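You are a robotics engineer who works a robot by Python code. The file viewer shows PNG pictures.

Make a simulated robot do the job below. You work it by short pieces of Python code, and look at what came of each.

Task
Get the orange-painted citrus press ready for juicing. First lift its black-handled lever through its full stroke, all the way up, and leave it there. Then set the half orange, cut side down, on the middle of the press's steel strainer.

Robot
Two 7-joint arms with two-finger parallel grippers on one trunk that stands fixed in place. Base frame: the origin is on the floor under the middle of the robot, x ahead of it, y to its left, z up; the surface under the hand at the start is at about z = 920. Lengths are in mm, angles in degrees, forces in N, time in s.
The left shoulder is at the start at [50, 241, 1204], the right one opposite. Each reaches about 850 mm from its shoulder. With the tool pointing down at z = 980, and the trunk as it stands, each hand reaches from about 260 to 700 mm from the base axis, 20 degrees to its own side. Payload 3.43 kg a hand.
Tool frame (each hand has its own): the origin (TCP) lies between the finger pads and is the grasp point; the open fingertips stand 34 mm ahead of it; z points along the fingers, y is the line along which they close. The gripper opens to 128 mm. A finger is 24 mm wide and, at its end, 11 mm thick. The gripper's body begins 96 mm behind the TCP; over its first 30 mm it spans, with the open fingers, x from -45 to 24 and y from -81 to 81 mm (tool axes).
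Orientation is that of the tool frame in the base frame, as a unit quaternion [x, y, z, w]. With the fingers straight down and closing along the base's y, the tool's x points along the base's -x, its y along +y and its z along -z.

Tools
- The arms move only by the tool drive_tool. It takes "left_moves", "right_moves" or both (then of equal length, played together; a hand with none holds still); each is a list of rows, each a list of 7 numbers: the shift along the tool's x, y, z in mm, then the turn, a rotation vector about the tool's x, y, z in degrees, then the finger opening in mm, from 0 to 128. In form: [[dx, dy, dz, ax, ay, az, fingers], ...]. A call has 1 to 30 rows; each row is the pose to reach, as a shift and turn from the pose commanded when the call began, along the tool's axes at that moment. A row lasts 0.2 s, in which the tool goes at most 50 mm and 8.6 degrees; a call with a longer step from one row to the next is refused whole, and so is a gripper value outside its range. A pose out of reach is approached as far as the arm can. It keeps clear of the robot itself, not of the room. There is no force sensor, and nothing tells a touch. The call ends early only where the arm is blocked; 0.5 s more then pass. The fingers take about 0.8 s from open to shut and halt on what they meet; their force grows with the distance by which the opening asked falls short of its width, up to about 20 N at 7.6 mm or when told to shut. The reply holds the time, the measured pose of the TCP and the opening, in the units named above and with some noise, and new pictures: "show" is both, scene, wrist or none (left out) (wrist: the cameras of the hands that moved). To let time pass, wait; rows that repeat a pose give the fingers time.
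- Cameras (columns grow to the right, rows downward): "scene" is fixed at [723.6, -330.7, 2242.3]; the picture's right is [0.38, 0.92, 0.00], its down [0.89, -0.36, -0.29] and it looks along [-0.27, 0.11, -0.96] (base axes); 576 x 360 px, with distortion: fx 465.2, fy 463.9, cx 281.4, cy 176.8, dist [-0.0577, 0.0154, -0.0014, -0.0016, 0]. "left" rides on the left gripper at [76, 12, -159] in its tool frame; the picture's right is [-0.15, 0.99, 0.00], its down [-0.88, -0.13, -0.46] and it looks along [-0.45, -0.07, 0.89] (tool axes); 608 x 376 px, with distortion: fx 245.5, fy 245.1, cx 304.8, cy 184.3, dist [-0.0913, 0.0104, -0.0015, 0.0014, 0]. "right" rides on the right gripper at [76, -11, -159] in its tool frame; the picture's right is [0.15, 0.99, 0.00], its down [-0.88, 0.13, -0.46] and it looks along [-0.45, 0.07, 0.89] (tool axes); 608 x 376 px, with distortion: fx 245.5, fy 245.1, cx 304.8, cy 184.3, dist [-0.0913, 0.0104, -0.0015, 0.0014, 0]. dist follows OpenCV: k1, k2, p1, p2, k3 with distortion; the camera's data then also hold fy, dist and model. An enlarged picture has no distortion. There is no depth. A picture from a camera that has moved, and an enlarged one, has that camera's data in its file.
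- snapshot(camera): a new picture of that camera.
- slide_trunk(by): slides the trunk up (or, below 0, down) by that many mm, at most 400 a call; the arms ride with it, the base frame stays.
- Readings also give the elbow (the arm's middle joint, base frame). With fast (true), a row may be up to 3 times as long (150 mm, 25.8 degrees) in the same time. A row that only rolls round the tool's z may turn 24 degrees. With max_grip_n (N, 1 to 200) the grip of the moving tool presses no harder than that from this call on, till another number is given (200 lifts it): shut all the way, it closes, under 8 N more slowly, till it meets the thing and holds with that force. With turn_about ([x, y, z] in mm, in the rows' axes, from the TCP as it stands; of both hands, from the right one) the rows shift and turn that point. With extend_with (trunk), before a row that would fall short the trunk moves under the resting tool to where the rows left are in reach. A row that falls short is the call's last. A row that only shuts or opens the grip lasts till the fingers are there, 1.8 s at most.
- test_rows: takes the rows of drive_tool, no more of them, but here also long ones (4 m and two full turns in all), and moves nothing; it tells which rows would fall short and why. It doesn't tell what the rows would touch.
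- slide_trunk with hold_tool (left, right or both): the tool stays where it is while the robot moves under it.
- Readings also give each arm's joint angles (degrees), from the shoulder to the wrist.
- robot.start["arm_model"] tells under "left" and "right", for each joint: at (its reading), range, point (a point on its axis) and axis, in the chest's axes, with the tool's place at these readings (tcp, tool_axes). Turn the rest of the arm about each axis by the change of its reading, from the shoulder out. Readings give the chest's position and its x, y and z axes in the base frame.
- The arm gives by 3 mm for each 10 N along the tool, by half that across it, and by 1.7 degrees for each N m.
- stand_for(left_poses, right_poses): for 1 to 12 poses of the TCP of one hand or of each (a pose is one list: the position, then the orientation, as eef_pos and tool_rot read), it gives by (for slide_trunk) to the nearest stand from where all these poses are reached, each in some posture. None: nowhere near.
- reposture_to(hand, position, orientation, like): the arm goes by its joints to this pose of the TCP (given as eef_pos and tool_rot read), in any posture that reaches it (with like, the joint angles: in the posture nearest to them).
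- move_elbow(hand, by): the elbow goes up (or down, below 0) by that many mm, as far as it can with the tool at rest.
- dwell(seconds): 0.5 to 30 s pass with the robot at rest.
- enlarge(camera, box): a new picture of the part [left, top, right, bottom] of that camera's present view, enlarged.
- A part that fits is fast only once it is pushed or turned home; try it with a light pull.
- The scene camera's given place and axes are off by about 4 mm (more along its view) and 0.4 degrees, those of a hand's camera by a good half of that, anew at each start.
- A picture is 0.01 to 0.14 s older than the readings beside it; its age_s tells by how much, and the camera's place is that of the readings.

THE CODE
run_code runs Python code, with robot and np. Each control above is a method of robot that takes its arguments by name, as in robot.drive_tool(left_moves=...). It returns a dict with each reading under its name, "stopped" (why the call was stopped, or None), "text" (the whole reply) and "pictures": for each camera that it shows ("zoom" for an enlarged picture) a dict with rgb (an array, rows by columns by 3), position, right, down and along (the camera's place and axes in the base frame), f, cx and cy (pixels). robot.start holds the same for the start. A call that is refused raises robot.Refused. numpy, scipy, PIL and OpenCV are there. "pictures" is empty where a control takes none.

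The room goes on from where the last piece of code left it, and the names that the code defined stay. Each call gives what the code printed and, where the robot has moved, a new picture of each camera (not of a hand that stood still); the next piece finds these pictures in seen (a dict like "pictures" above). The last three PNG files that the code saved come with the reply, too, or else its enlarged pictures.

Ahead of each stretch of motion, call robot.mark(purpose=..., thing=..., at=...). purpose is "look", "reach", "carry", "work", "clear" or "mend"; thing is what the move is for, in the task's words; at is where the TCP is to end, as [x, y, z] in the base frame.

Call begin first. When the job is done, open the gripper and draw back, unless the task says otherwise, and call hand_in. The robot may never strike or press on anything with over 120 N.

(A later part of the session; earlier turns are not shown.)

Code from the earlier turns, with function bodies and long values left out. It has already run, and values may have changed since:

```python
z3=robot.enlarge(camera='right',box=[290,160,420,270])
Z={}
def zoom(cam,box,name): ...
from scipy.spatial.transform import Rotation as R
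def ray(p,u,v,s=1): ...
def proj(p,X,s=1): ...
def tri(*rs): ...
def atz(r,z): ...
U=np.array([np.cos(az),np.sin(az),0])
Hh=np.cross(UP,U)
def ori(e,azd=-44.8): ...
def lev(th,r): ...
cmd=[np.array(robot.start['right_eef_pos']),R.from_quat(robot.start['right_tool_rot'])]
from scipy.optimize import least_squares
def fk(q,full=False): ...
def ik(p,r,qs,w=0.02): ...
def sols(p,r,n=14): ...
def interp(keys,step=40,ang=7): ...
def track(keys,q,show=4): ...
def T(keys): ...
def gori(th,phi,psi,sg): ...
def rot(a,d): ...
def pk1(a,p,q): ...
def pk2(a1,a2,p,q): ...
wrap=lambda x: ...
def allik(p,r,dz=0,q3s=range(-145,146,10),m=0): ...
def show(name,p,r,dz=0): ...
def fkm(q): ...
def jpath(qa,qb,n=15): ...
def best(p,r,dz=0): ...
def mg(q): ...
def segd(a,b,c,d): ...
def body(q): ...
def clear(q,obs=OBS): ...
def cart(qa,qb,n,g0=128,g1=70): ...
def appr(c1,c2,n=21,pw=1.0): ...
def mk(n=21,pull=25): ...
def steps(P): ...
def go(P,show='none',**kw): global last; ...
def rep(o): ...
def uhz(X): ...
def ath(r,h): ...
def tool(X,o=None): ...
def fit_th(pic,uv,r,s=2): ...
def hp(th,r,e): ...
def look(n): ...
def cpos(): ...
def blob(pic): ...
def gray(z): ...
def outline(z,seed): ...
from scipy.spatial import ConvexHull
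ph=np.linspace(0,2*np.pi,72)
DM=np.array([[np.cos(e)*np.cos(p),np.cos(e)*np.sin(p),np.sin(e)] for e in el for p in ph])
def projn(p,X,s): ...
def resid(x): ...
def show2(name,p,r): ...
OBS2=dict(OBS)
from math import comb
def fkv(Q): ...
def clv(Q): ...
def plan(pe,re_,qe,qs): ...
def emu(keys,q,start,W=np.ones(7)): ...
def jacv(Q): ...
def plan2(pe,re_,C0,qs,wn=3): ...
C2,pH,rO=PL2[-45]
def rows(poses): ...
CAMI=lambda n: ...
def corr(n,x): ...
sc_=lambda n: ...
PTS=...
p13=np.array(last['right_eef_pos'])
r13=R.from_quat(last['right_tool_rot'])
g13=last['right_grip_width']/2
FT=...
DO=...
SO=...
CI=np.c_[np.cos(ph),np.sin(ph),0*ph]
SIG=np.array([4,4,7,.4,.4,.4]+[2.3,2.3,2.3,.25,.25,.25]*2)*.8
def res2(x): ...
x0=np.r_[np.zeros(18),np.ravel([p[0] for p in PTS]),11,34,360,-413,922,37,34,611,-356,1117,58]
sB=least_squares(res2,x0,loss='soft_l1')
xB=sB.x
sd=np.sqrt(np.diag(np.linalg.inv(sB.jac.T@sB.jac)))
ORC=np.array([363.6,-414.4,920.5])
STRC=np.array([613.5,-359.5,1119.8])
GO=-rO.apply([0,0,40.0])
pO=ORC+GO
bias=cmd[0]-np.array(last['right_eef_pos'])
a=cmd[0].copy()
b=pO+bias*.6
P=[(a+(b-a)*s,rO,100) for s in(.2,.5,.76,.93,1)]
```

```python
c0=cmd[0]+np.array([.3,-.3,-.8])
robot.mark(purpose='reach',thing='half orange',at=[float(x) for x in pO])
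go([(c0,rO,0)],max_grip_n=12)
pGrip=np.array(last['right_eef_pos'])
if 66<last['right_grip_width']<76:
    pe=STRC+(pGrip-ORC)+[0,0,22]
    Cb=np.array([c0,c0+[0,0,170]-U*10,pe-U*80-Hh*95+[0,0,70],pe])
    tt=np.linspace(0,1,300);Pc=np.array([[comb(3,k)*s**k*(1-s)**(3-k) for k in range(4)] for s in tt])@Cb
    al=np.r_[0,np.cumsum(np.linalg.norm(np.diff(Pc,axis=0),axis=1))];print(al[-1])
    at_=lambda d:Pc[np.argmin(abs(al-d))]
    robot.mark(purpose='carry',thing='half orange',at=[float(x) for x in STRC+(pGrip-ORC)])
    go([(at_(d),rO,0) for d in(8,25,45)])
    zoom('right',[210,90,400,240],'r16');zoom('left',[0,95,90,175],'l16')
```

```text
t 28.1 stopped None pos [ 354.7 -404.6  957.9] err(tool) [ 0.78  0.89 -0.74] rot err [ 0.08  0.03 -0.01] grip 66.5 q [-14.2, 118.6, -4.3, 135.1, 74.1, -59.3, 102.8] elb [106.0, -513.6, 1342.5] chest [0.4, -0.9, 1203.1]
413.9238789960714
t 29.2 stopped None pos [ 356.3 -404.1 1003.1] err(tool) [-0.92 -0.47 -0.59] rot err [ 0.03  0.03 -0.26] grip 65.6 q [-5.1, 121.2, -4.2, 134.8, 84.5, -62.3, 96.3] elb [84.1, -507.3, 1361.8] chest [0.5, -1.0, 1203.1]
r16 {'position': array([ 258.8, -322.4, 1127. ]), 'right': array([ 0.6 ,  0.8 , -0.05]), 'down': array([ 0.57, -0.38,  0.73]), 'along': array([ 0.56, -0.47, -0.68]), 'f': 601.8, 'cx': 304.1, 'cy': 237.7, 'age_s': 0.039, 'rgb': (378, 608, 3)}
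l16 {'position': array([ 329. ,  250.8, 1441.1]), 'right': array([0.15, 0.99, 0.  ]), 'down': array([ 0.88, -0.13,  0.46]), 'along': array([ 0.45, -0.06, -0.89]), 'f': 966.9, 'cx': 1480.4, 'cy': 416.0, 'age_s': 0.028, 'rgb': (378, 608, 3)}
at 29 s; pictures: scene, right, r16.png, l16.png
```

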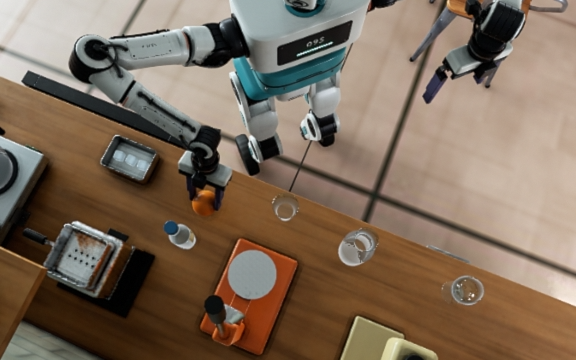

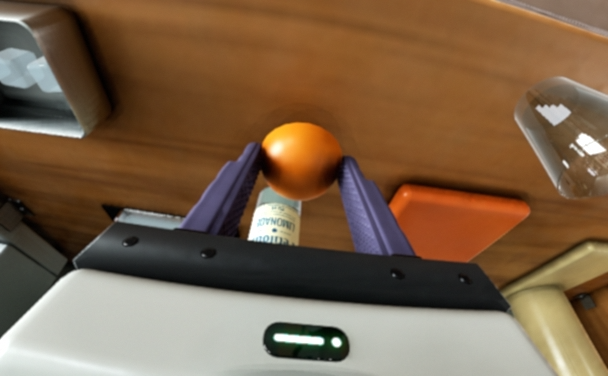

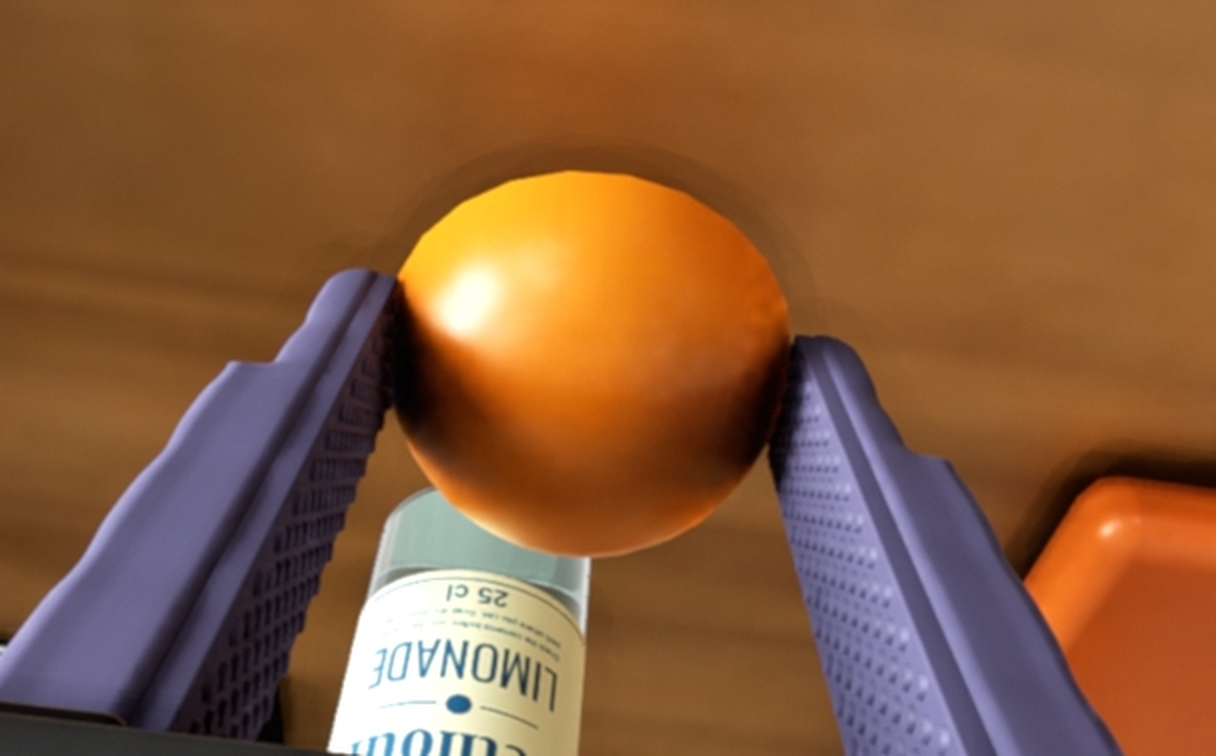

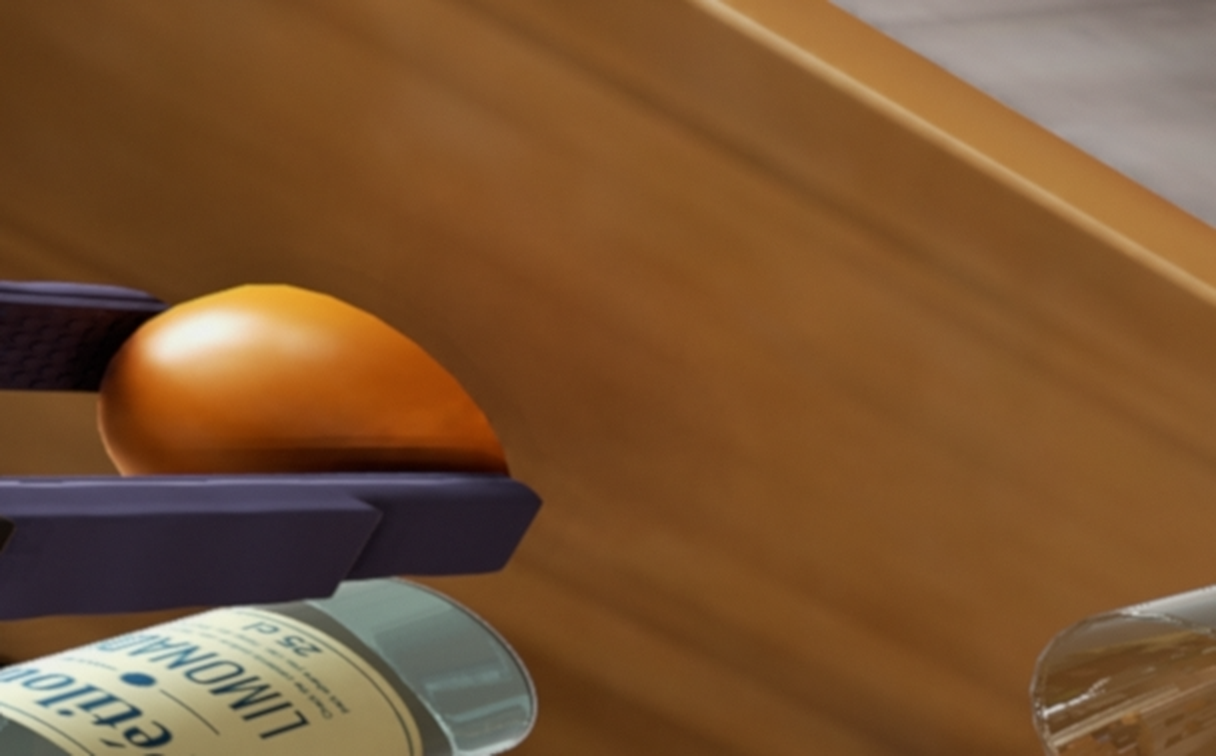

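```python
pe=STRC+(pGrip-ORC)+[0,0,16]
Cb=np.array([c0,c0+[0,0,190]-U*10,pe-U*80-Hh*95+[0,0,85],pe])
Pc=np.array([[comb(3,k)*s**k*(1-s)**(3-k) for k in range(4)] for s in tt])@Cb
al=np.r_[0,np.cumsum(np.linalg.norm(np.diff(Pc,axis=0),axis=1))];Ltot=al[-1]
ds=np.r_[58,82,np.linspace(115,Ltot-52,9),Ltot-26,Ltot-8,Ltot]
P=[(at_(d),rO,0) for d in ds];print(steps(P))
ok=True
for p,_,_ in P:
    oc=p-(pGrip-ORC);dh=np.linalg.norm((oc-STRC)[:2]);db=np.linalg.norm(oc[:2]-[430,-505])
    print(oc.round(),'gap strainer %.0f above %.0f, bottle %.0f'%(dh-58-50,oc[2]-STRC[2],db))
    if dh<118 and oc[2]-STRC[2]<14:ok=False
E=emu(P,np.array(last['right_joint angles']),(cmd[0],rO,0));print(dict(zip(OBS2,clv(E[:,:7])[0].min(1).round())),E[-1].round())
if ok and 'every row' in T(P+[(pe-[0,0,16],rO,0)]):
    robot.mark(purpose='carry',thing='half orange',at=[float(x) for x in STRC+(pGrip-ORC)])
    go(P)
    zoom('right',[210,90,400,240],'r17');zoom('scene',[215,238,290,312],'s17');zoom('left',[0,215,90,325],'l17')
```

```text
(np.float64(32.84098892415005), np.float64(0.0))
[ 366. -412.  978.] gap strainer 145 above -142, bottle 112
[ 370. -410. 1002.] gap strainer 141 above -118, bottle 112
[ 378. -407. 1033.] gap strainer 132 above -87, bottle 111
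[ 389. -403. 1063.] gap strainer 120 above -57, bottle 110
[ 405. -398. 1091.] gap strainer 105 above -29, bottle 110
[ 424. -393. 1116.] gap strainer 84 above -3, bottle 112
[ 447. -387. 1137.] gap strainer 61 above 17, bottle 119
[ 474. -381. 1153.] gap strainer 33 above 33, bottle 131
[ 504. -375. 1163.] gap strainer 2 above 43, bottle 150
[ 537. -369. 1164.] gap strainer -31 above 45, bottle 173
[ 567. -365. 1159.] gap strainer -62 above 39, bottle 196
[ 591. -362. 1149.] gap strainer -85 above 29, bottle 216
[ 607. -360. 1140.] gap strainer -102 above 20, bottle 229
[ 614. -360. 1136.] gap strainer -108 above 16, bottle 234
{'bottle': np.float64(47.0), 'glass': np.float64(119.0), 'lever': np.float64(107.0), 'edge': np.float64(120.0), 'carafe': np.float64(231.0), 'cup': np.float64(50.0), 'strainer': np.float64(3.0), 'tray': np.float64(111.0), 'ctr': np.float64(93.0), 'blender': np.float64(222.0)} [-52. 146.  57.  65. 103. -87.  69.   0.]
every row is in reach
t 32.4 stopped None pos [ 603.  -349.8 1173.3] err(tool) [ 0.96 -1.2  -0.46] rot err [ 0.06  0.02 -0.11] grip 65.6 q [-50.9, 147.0, 54.8, 65.5, 104.9, -86.5, 68.3] elb [264.7, -395.2, 1363.2] chest [0.4, -0.9, 1203.0]
r17 {'position': array([ 505.1, -269.1, 1298. ]), 'right': array([ 0.6 ,  0.8 , -0.05]), 'down': array([ 0.57, -0.38,  0.73]), 'along': array([ 0.56, -0.47, -0.68]), 'f': 601.8, 'cx': 304.1, 'cy': 237.7, 'age_s': 0.051, 'rgb': (378, 608, 3)}
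s17 {'position': array([ 723.6, -330.7, 2242.3]), 'right': array([0.38, 0.92, 0.  ]), 'down': array([ 0.89, -0.36, -0.29]), 'along': array([-0.27,  0.11, -0.96]), 'f': 2223.5, 'cx': 426.7, 'cy': -294.0, 'age_s': 0.074, 'rgb': (358, 576, 3)}
l17 {'position': array([ 328.7,  251.1, 1441.2]), 'right': array([0.15, 0.99, 0.  ]), 'down': array([ 0.88, -0.13,  0.46]), 'along': array([ 0.45, -0.06, -0.89]), 'f': 664.3, 'cx': 1056.5, 'cy': -91.3, 'age_s': 0.04, 'rgb': (378, 608, 3)}
at 32 s; pictures: scene, right, r17.png, s17.png, l17.png
```

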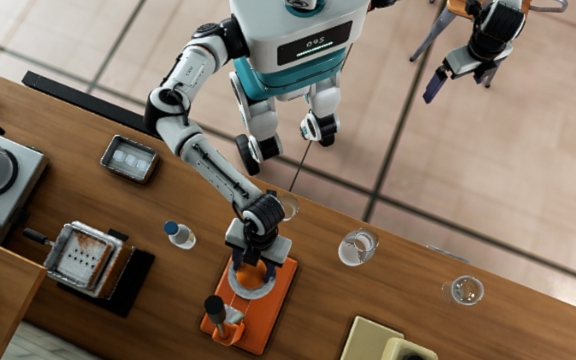

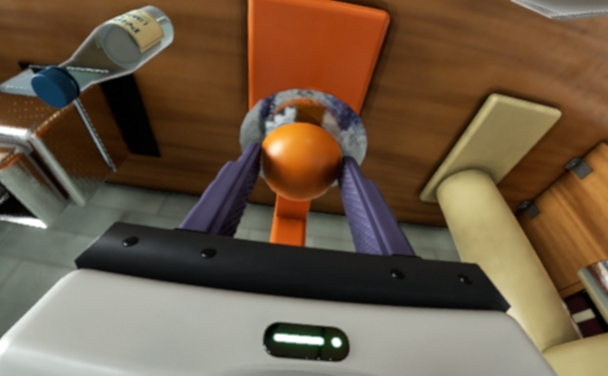

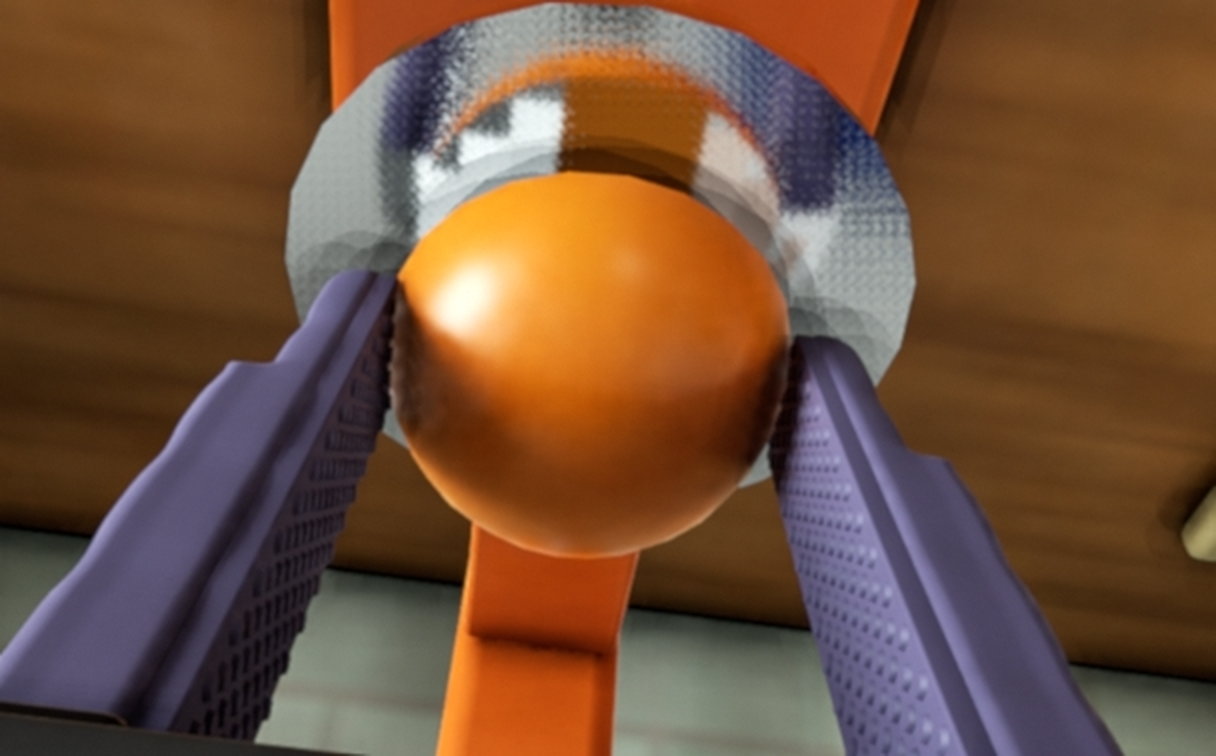

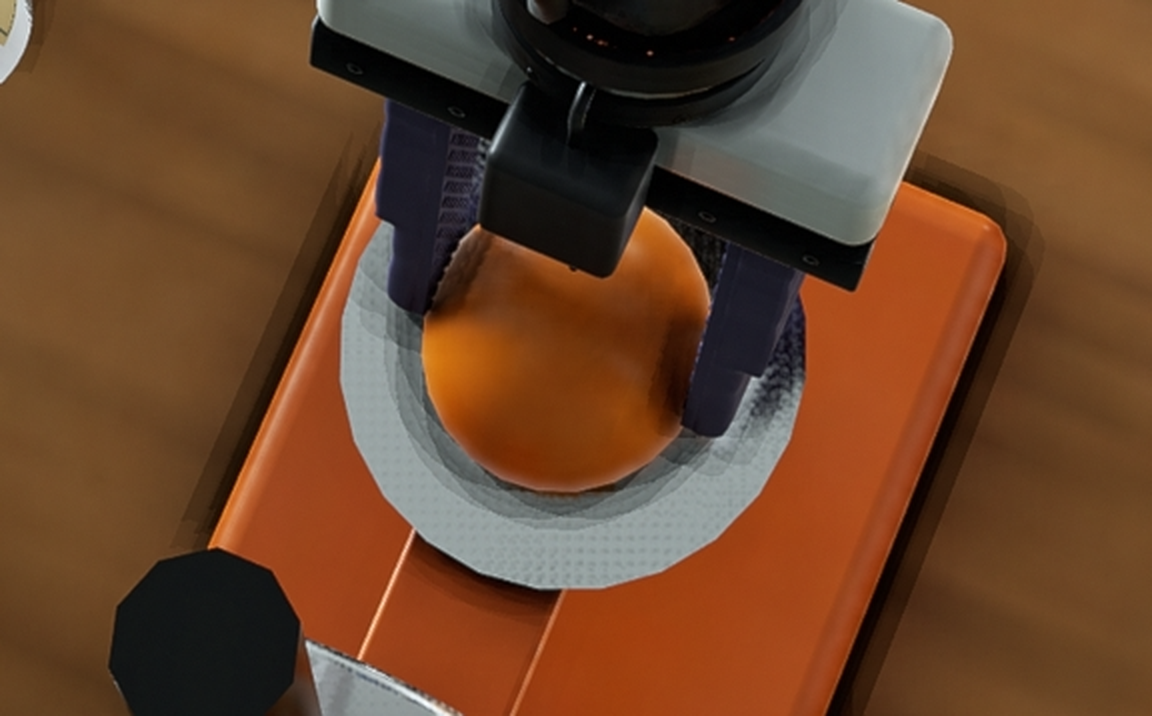

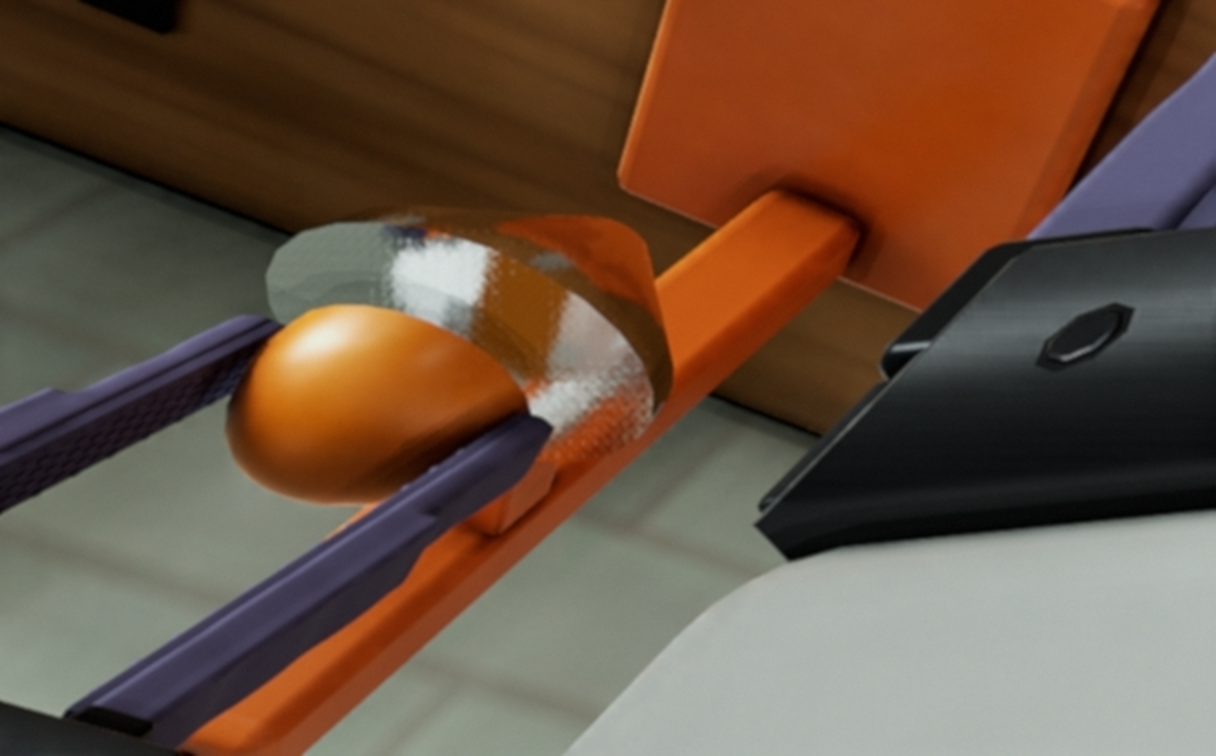

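```python
def fitshape(obs,shape,x0):
    C={n:corr(n,xB) for n,_ in obs}
    def f(c):
        out=[]
        for n,pts in obs:
            Hq=ConvexHull(projn(C[n],c+shape,2)).equations
            out+=[(Hq[:,:2]@np.array(q)+Hq[:,2]).max()*np.linalg.norm(c-C[n]['position'])/C[n]['f']/2 for q in pts]
        return np.array(out)
    s=least_squares(f,x0);return s.x,np.round(s.fun,1)
oc,e1=fitshape([('r17',[(575,171),(700,200),(770,275),(425,232),(590,557),(470,522),(705,520)]),('s17',[(422,352),(565,493),(460,445),(660,460),(708,290),(680,235)]),('l17',[(226,425),(350,305),(440,325),(510,380),(280,490),(340,505),(270,335)])],DM*[37,37,33.8],STRC+[0,0,16])
sc,e2=fitshape([('r17',[(560,3),(286,255),(322,120),(440,35),(730,28),(865,135),(915,280),(878,385),(745,487),(385,432)]),('s17',SO[0][1]),('l17',SO[1][1][:9])],CI*57.6,STRC)
print(oc,e1,sc,e2,sc-oc,sep='\n')
```

```text
[ 612.91 -360.08 1135.36]
[-0.7 -0.9 -2.6 -1.   1.1  1.3  0.1 -1.8 -1.3 -1.8 -0.9 -0.7  0.4 -1.1
  0.6  2.  -2.2 -0.6  0.1 -0.4]
[ 613.84 -360.23 1119.77]
[-1.1  0.1  0.4 -1.4 -0.9 -1.6 -0.1  0.1  0.4  0.2  0.4  0.2 -0.9 -0.7
  1.3  1.4 -0.7  1.3 -0.6  1.4  1.4 -0.5  0.  -0.3  0.5  0.5 -0.2]
[  0.93  -0.15 -15.58]
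at 32 s; pictures: none, as the robot has not moved
```

```python
a=cmd[0].copy();b=a+np.array([.9,-.1,-15.9])
D=[(a+(b-a)*s,rO,0) for s in(.5,.85,1)]
ret=[b+[0,0,10],b+[0,0,34]-U*10,b+[0,0,60]-U*35-Hh*5,b+[0,0,76]-U*72-Hh*15,b+[0,0,84]-U*110-Hh*28,b+[0,0,86]-U*138-Hh*38,b+[0,0,86]-U*148-Hh*42]
RT=[(p,rO,104) for p in ret]
if 'every row' in T(D+RT):
    robot.mark(purpose='carry',thing='half orange',at=[float(x) for x in b])
    go(D)
    dz=np.array(last['right_eef_pos'])[2]-1173.3;print('lowered',dz)
    if dz<-14:
        robot.mark(purpose='clear',thing='half orange',at=[float(x) for x in ret[-1]])
        go([(b,rO,100)]+RT)
    zoom('right',[200,110,420,250],'r18');zoom('scene',[195,235,315,350],'s18');zoom('left',[0,215,90,325],'l18')
```

```text
every row is in reach
t 33.2 stopped None pos [ 603.1 -348.4 1157.7] err(tool) [ 2.39 -0.71 -1.29] rot err [ 0.06  0.02 -0.11] grip 65.6 q [-51.7, 146.3, 54.2, 67.6, 104.3, -84.7, 69.8] elb [268.8, -398.9, 1361.4] chest [0.4, -0.9, 1203.1]
lowered -15.599999999999909
t 35.6 stopped None pos [ 469.9 -276.3 1240.3] err(tool) [ 1.03 -1.39  2.82] rot err [-0.15 -0.16 -0.18] grip 103.4 q [-35.2, 140.5, 62.8, 93.8, 110.1, -99.3, 89.0] elb [201.4, -425.4, 1403.7] chest [0.3, -0.8, 1202.8]
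r18 {'position': array([ 372.9, -194. , 1365.2]), 'right': array([ 0.6 ,  0.8 , -0.05]), 'down': array([ 0.57, -0.38,  0.73]), 'along': array([ 0.56, -0.47, -0.68]), 'f': 643.4, 'cx': 290.1, 'cy': 200.0, 'age_s': 0.047, 'rgb': (378, 608, 3)}
s18 {'position': array([ 723.6, -330.7, 2242.3]), 'right': array([0.38, 0.92, 0.  ]), 'down': array([ 0.89, -0.36, -0.29]), 'along': array([-0.27,  0.11, -0.96]), 'f': 1423.1, 'cx': 369.3, 'cy': -178.7, 'age_s': 0.07, 'rgb': (358, 576, 3)}
l18 {'position': array([ 328.7,  251. , 1441.1]), 'right': array([0.15, 0.99, 0.  ]), 'down': array([ 0.88, -0.13,  0.46]), 'along': array([ 0.45, -0.07, -0.89]), 'f': 664.3, 'cx': 1056.5, 'cy': -91.3, 'age_s': 0.035, 'rgb': (378, 608, 3)}
at 36 s; pictures: scene, right, r18.png, s18.png, l18.png
```

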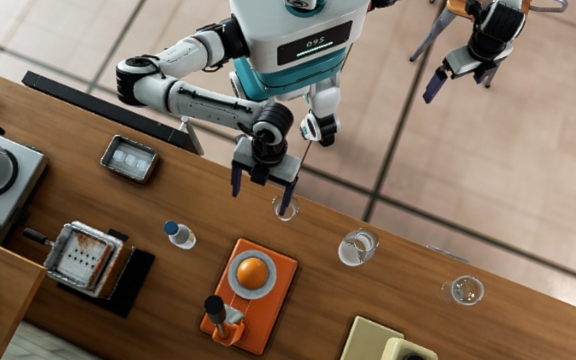

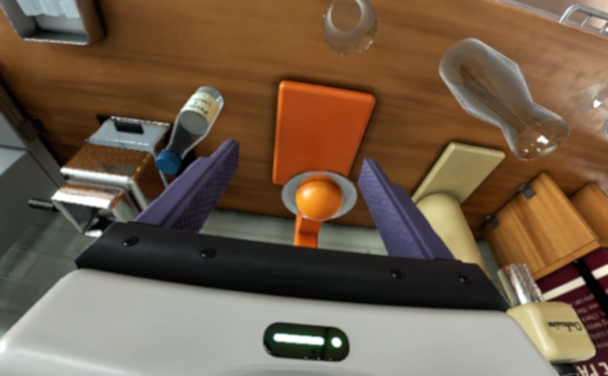

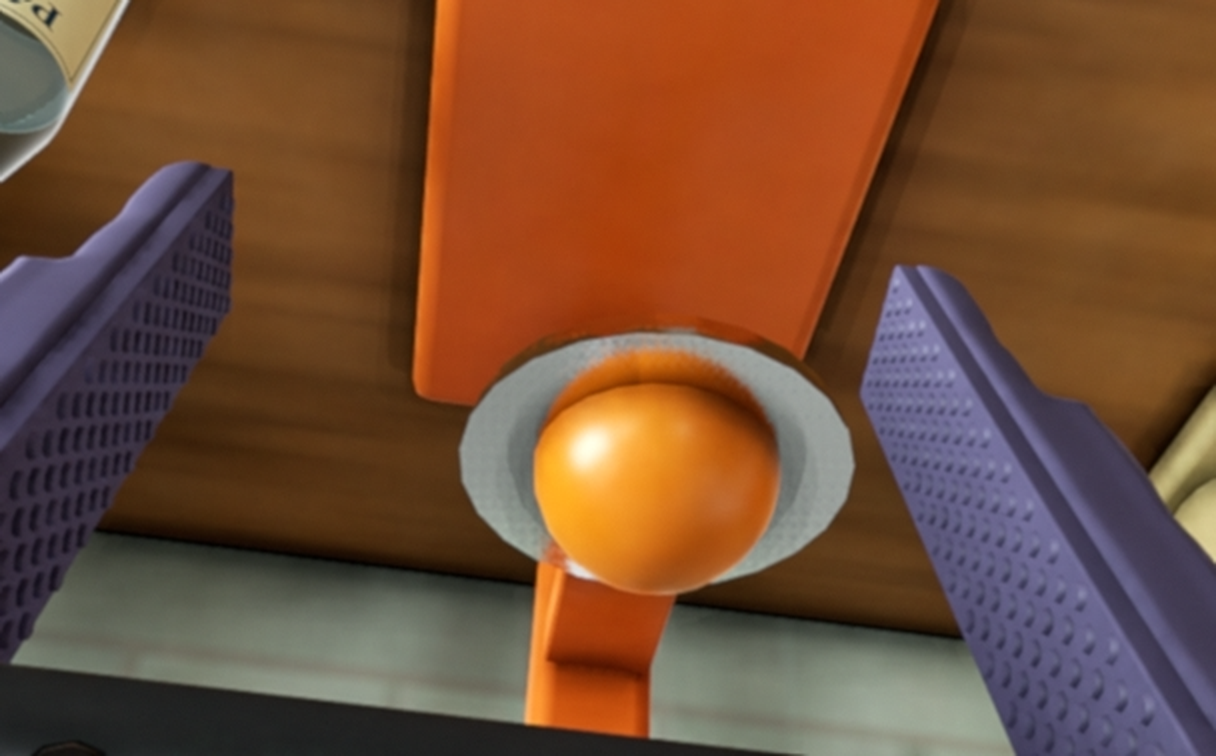

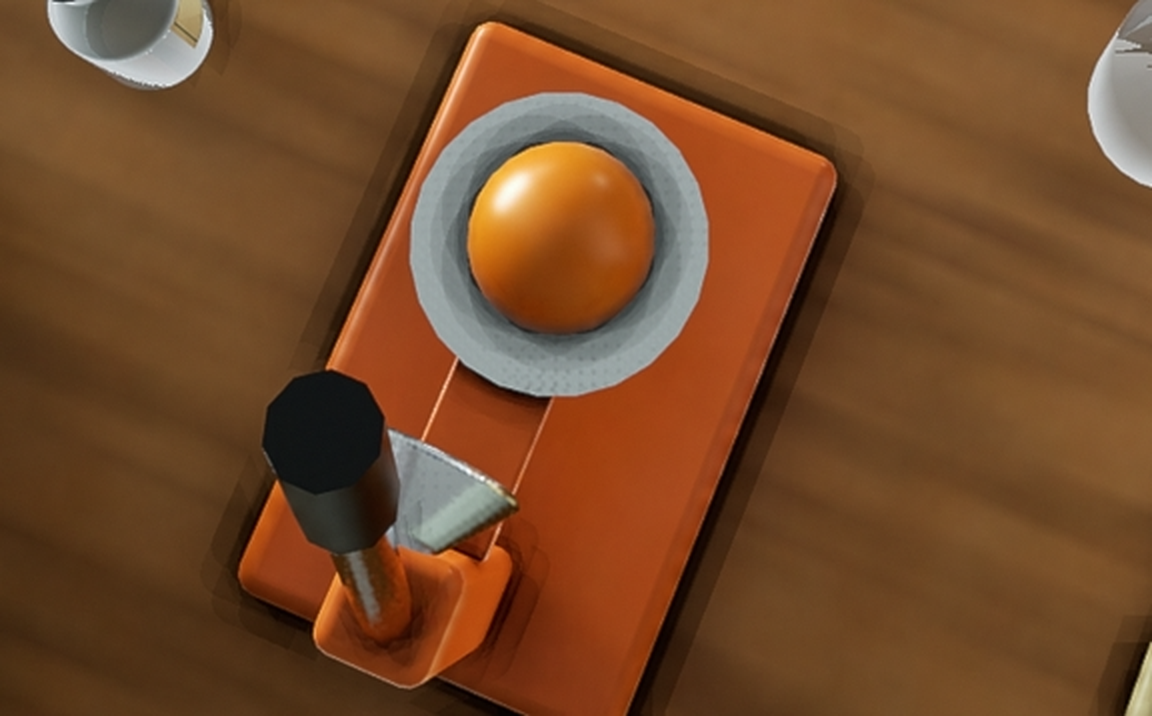

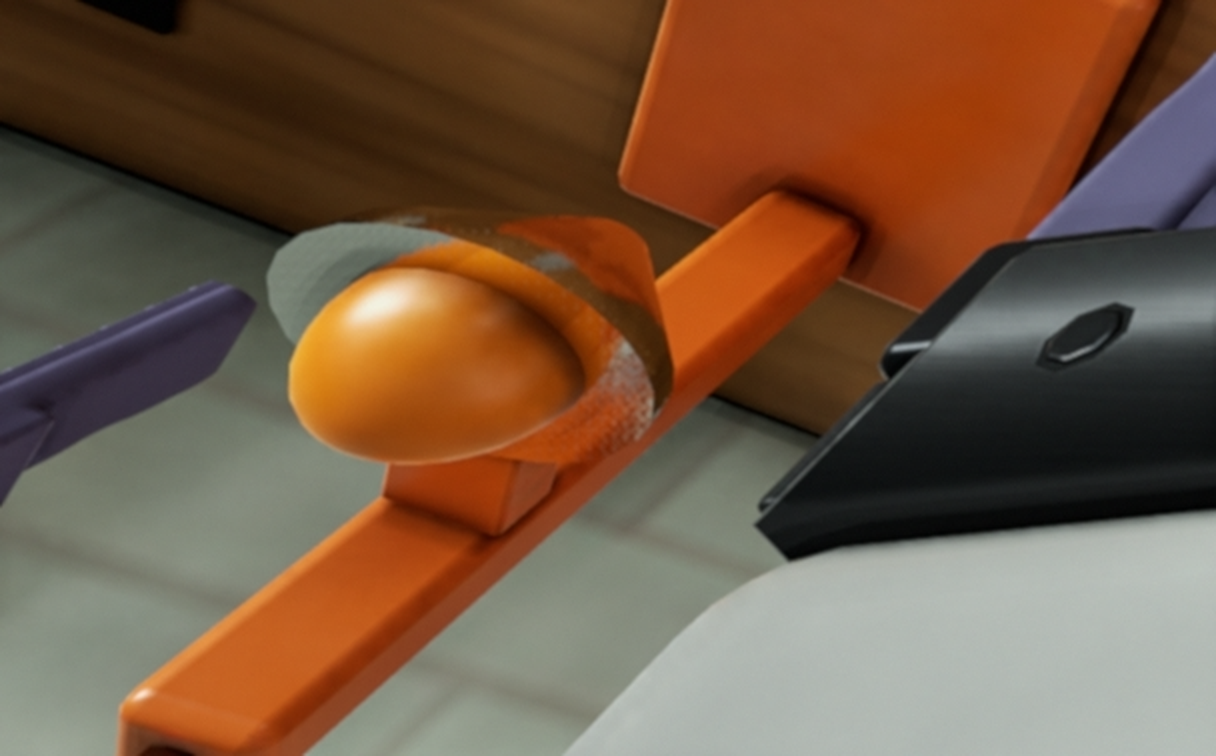

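```python
print('lever at stop',fit_th(Z['s11'],(395,430),352),'after release',fit_th(Z['s12'],(394,430),352),'now',fit_th(Z['s18'],(324,431),352))
print('orange off centre, mm',atz(ray(Z['s18'],561,237,2),1120)-atz(ray(Z['s18'],560,245,2),1120))
```

```text
lever at stop (np.float64(80.9), np.float64(3.6)) after release (np.float64(80.9), np.float64(4.5)) now (np.float64(80.9), np.float64(5.4))
orange off centre, mm [-2.69  1.46  0.  ]
at 36 s; pictures: none, as the robot has not moved
```

Request:
hand_in()

```text
Handed in.
```

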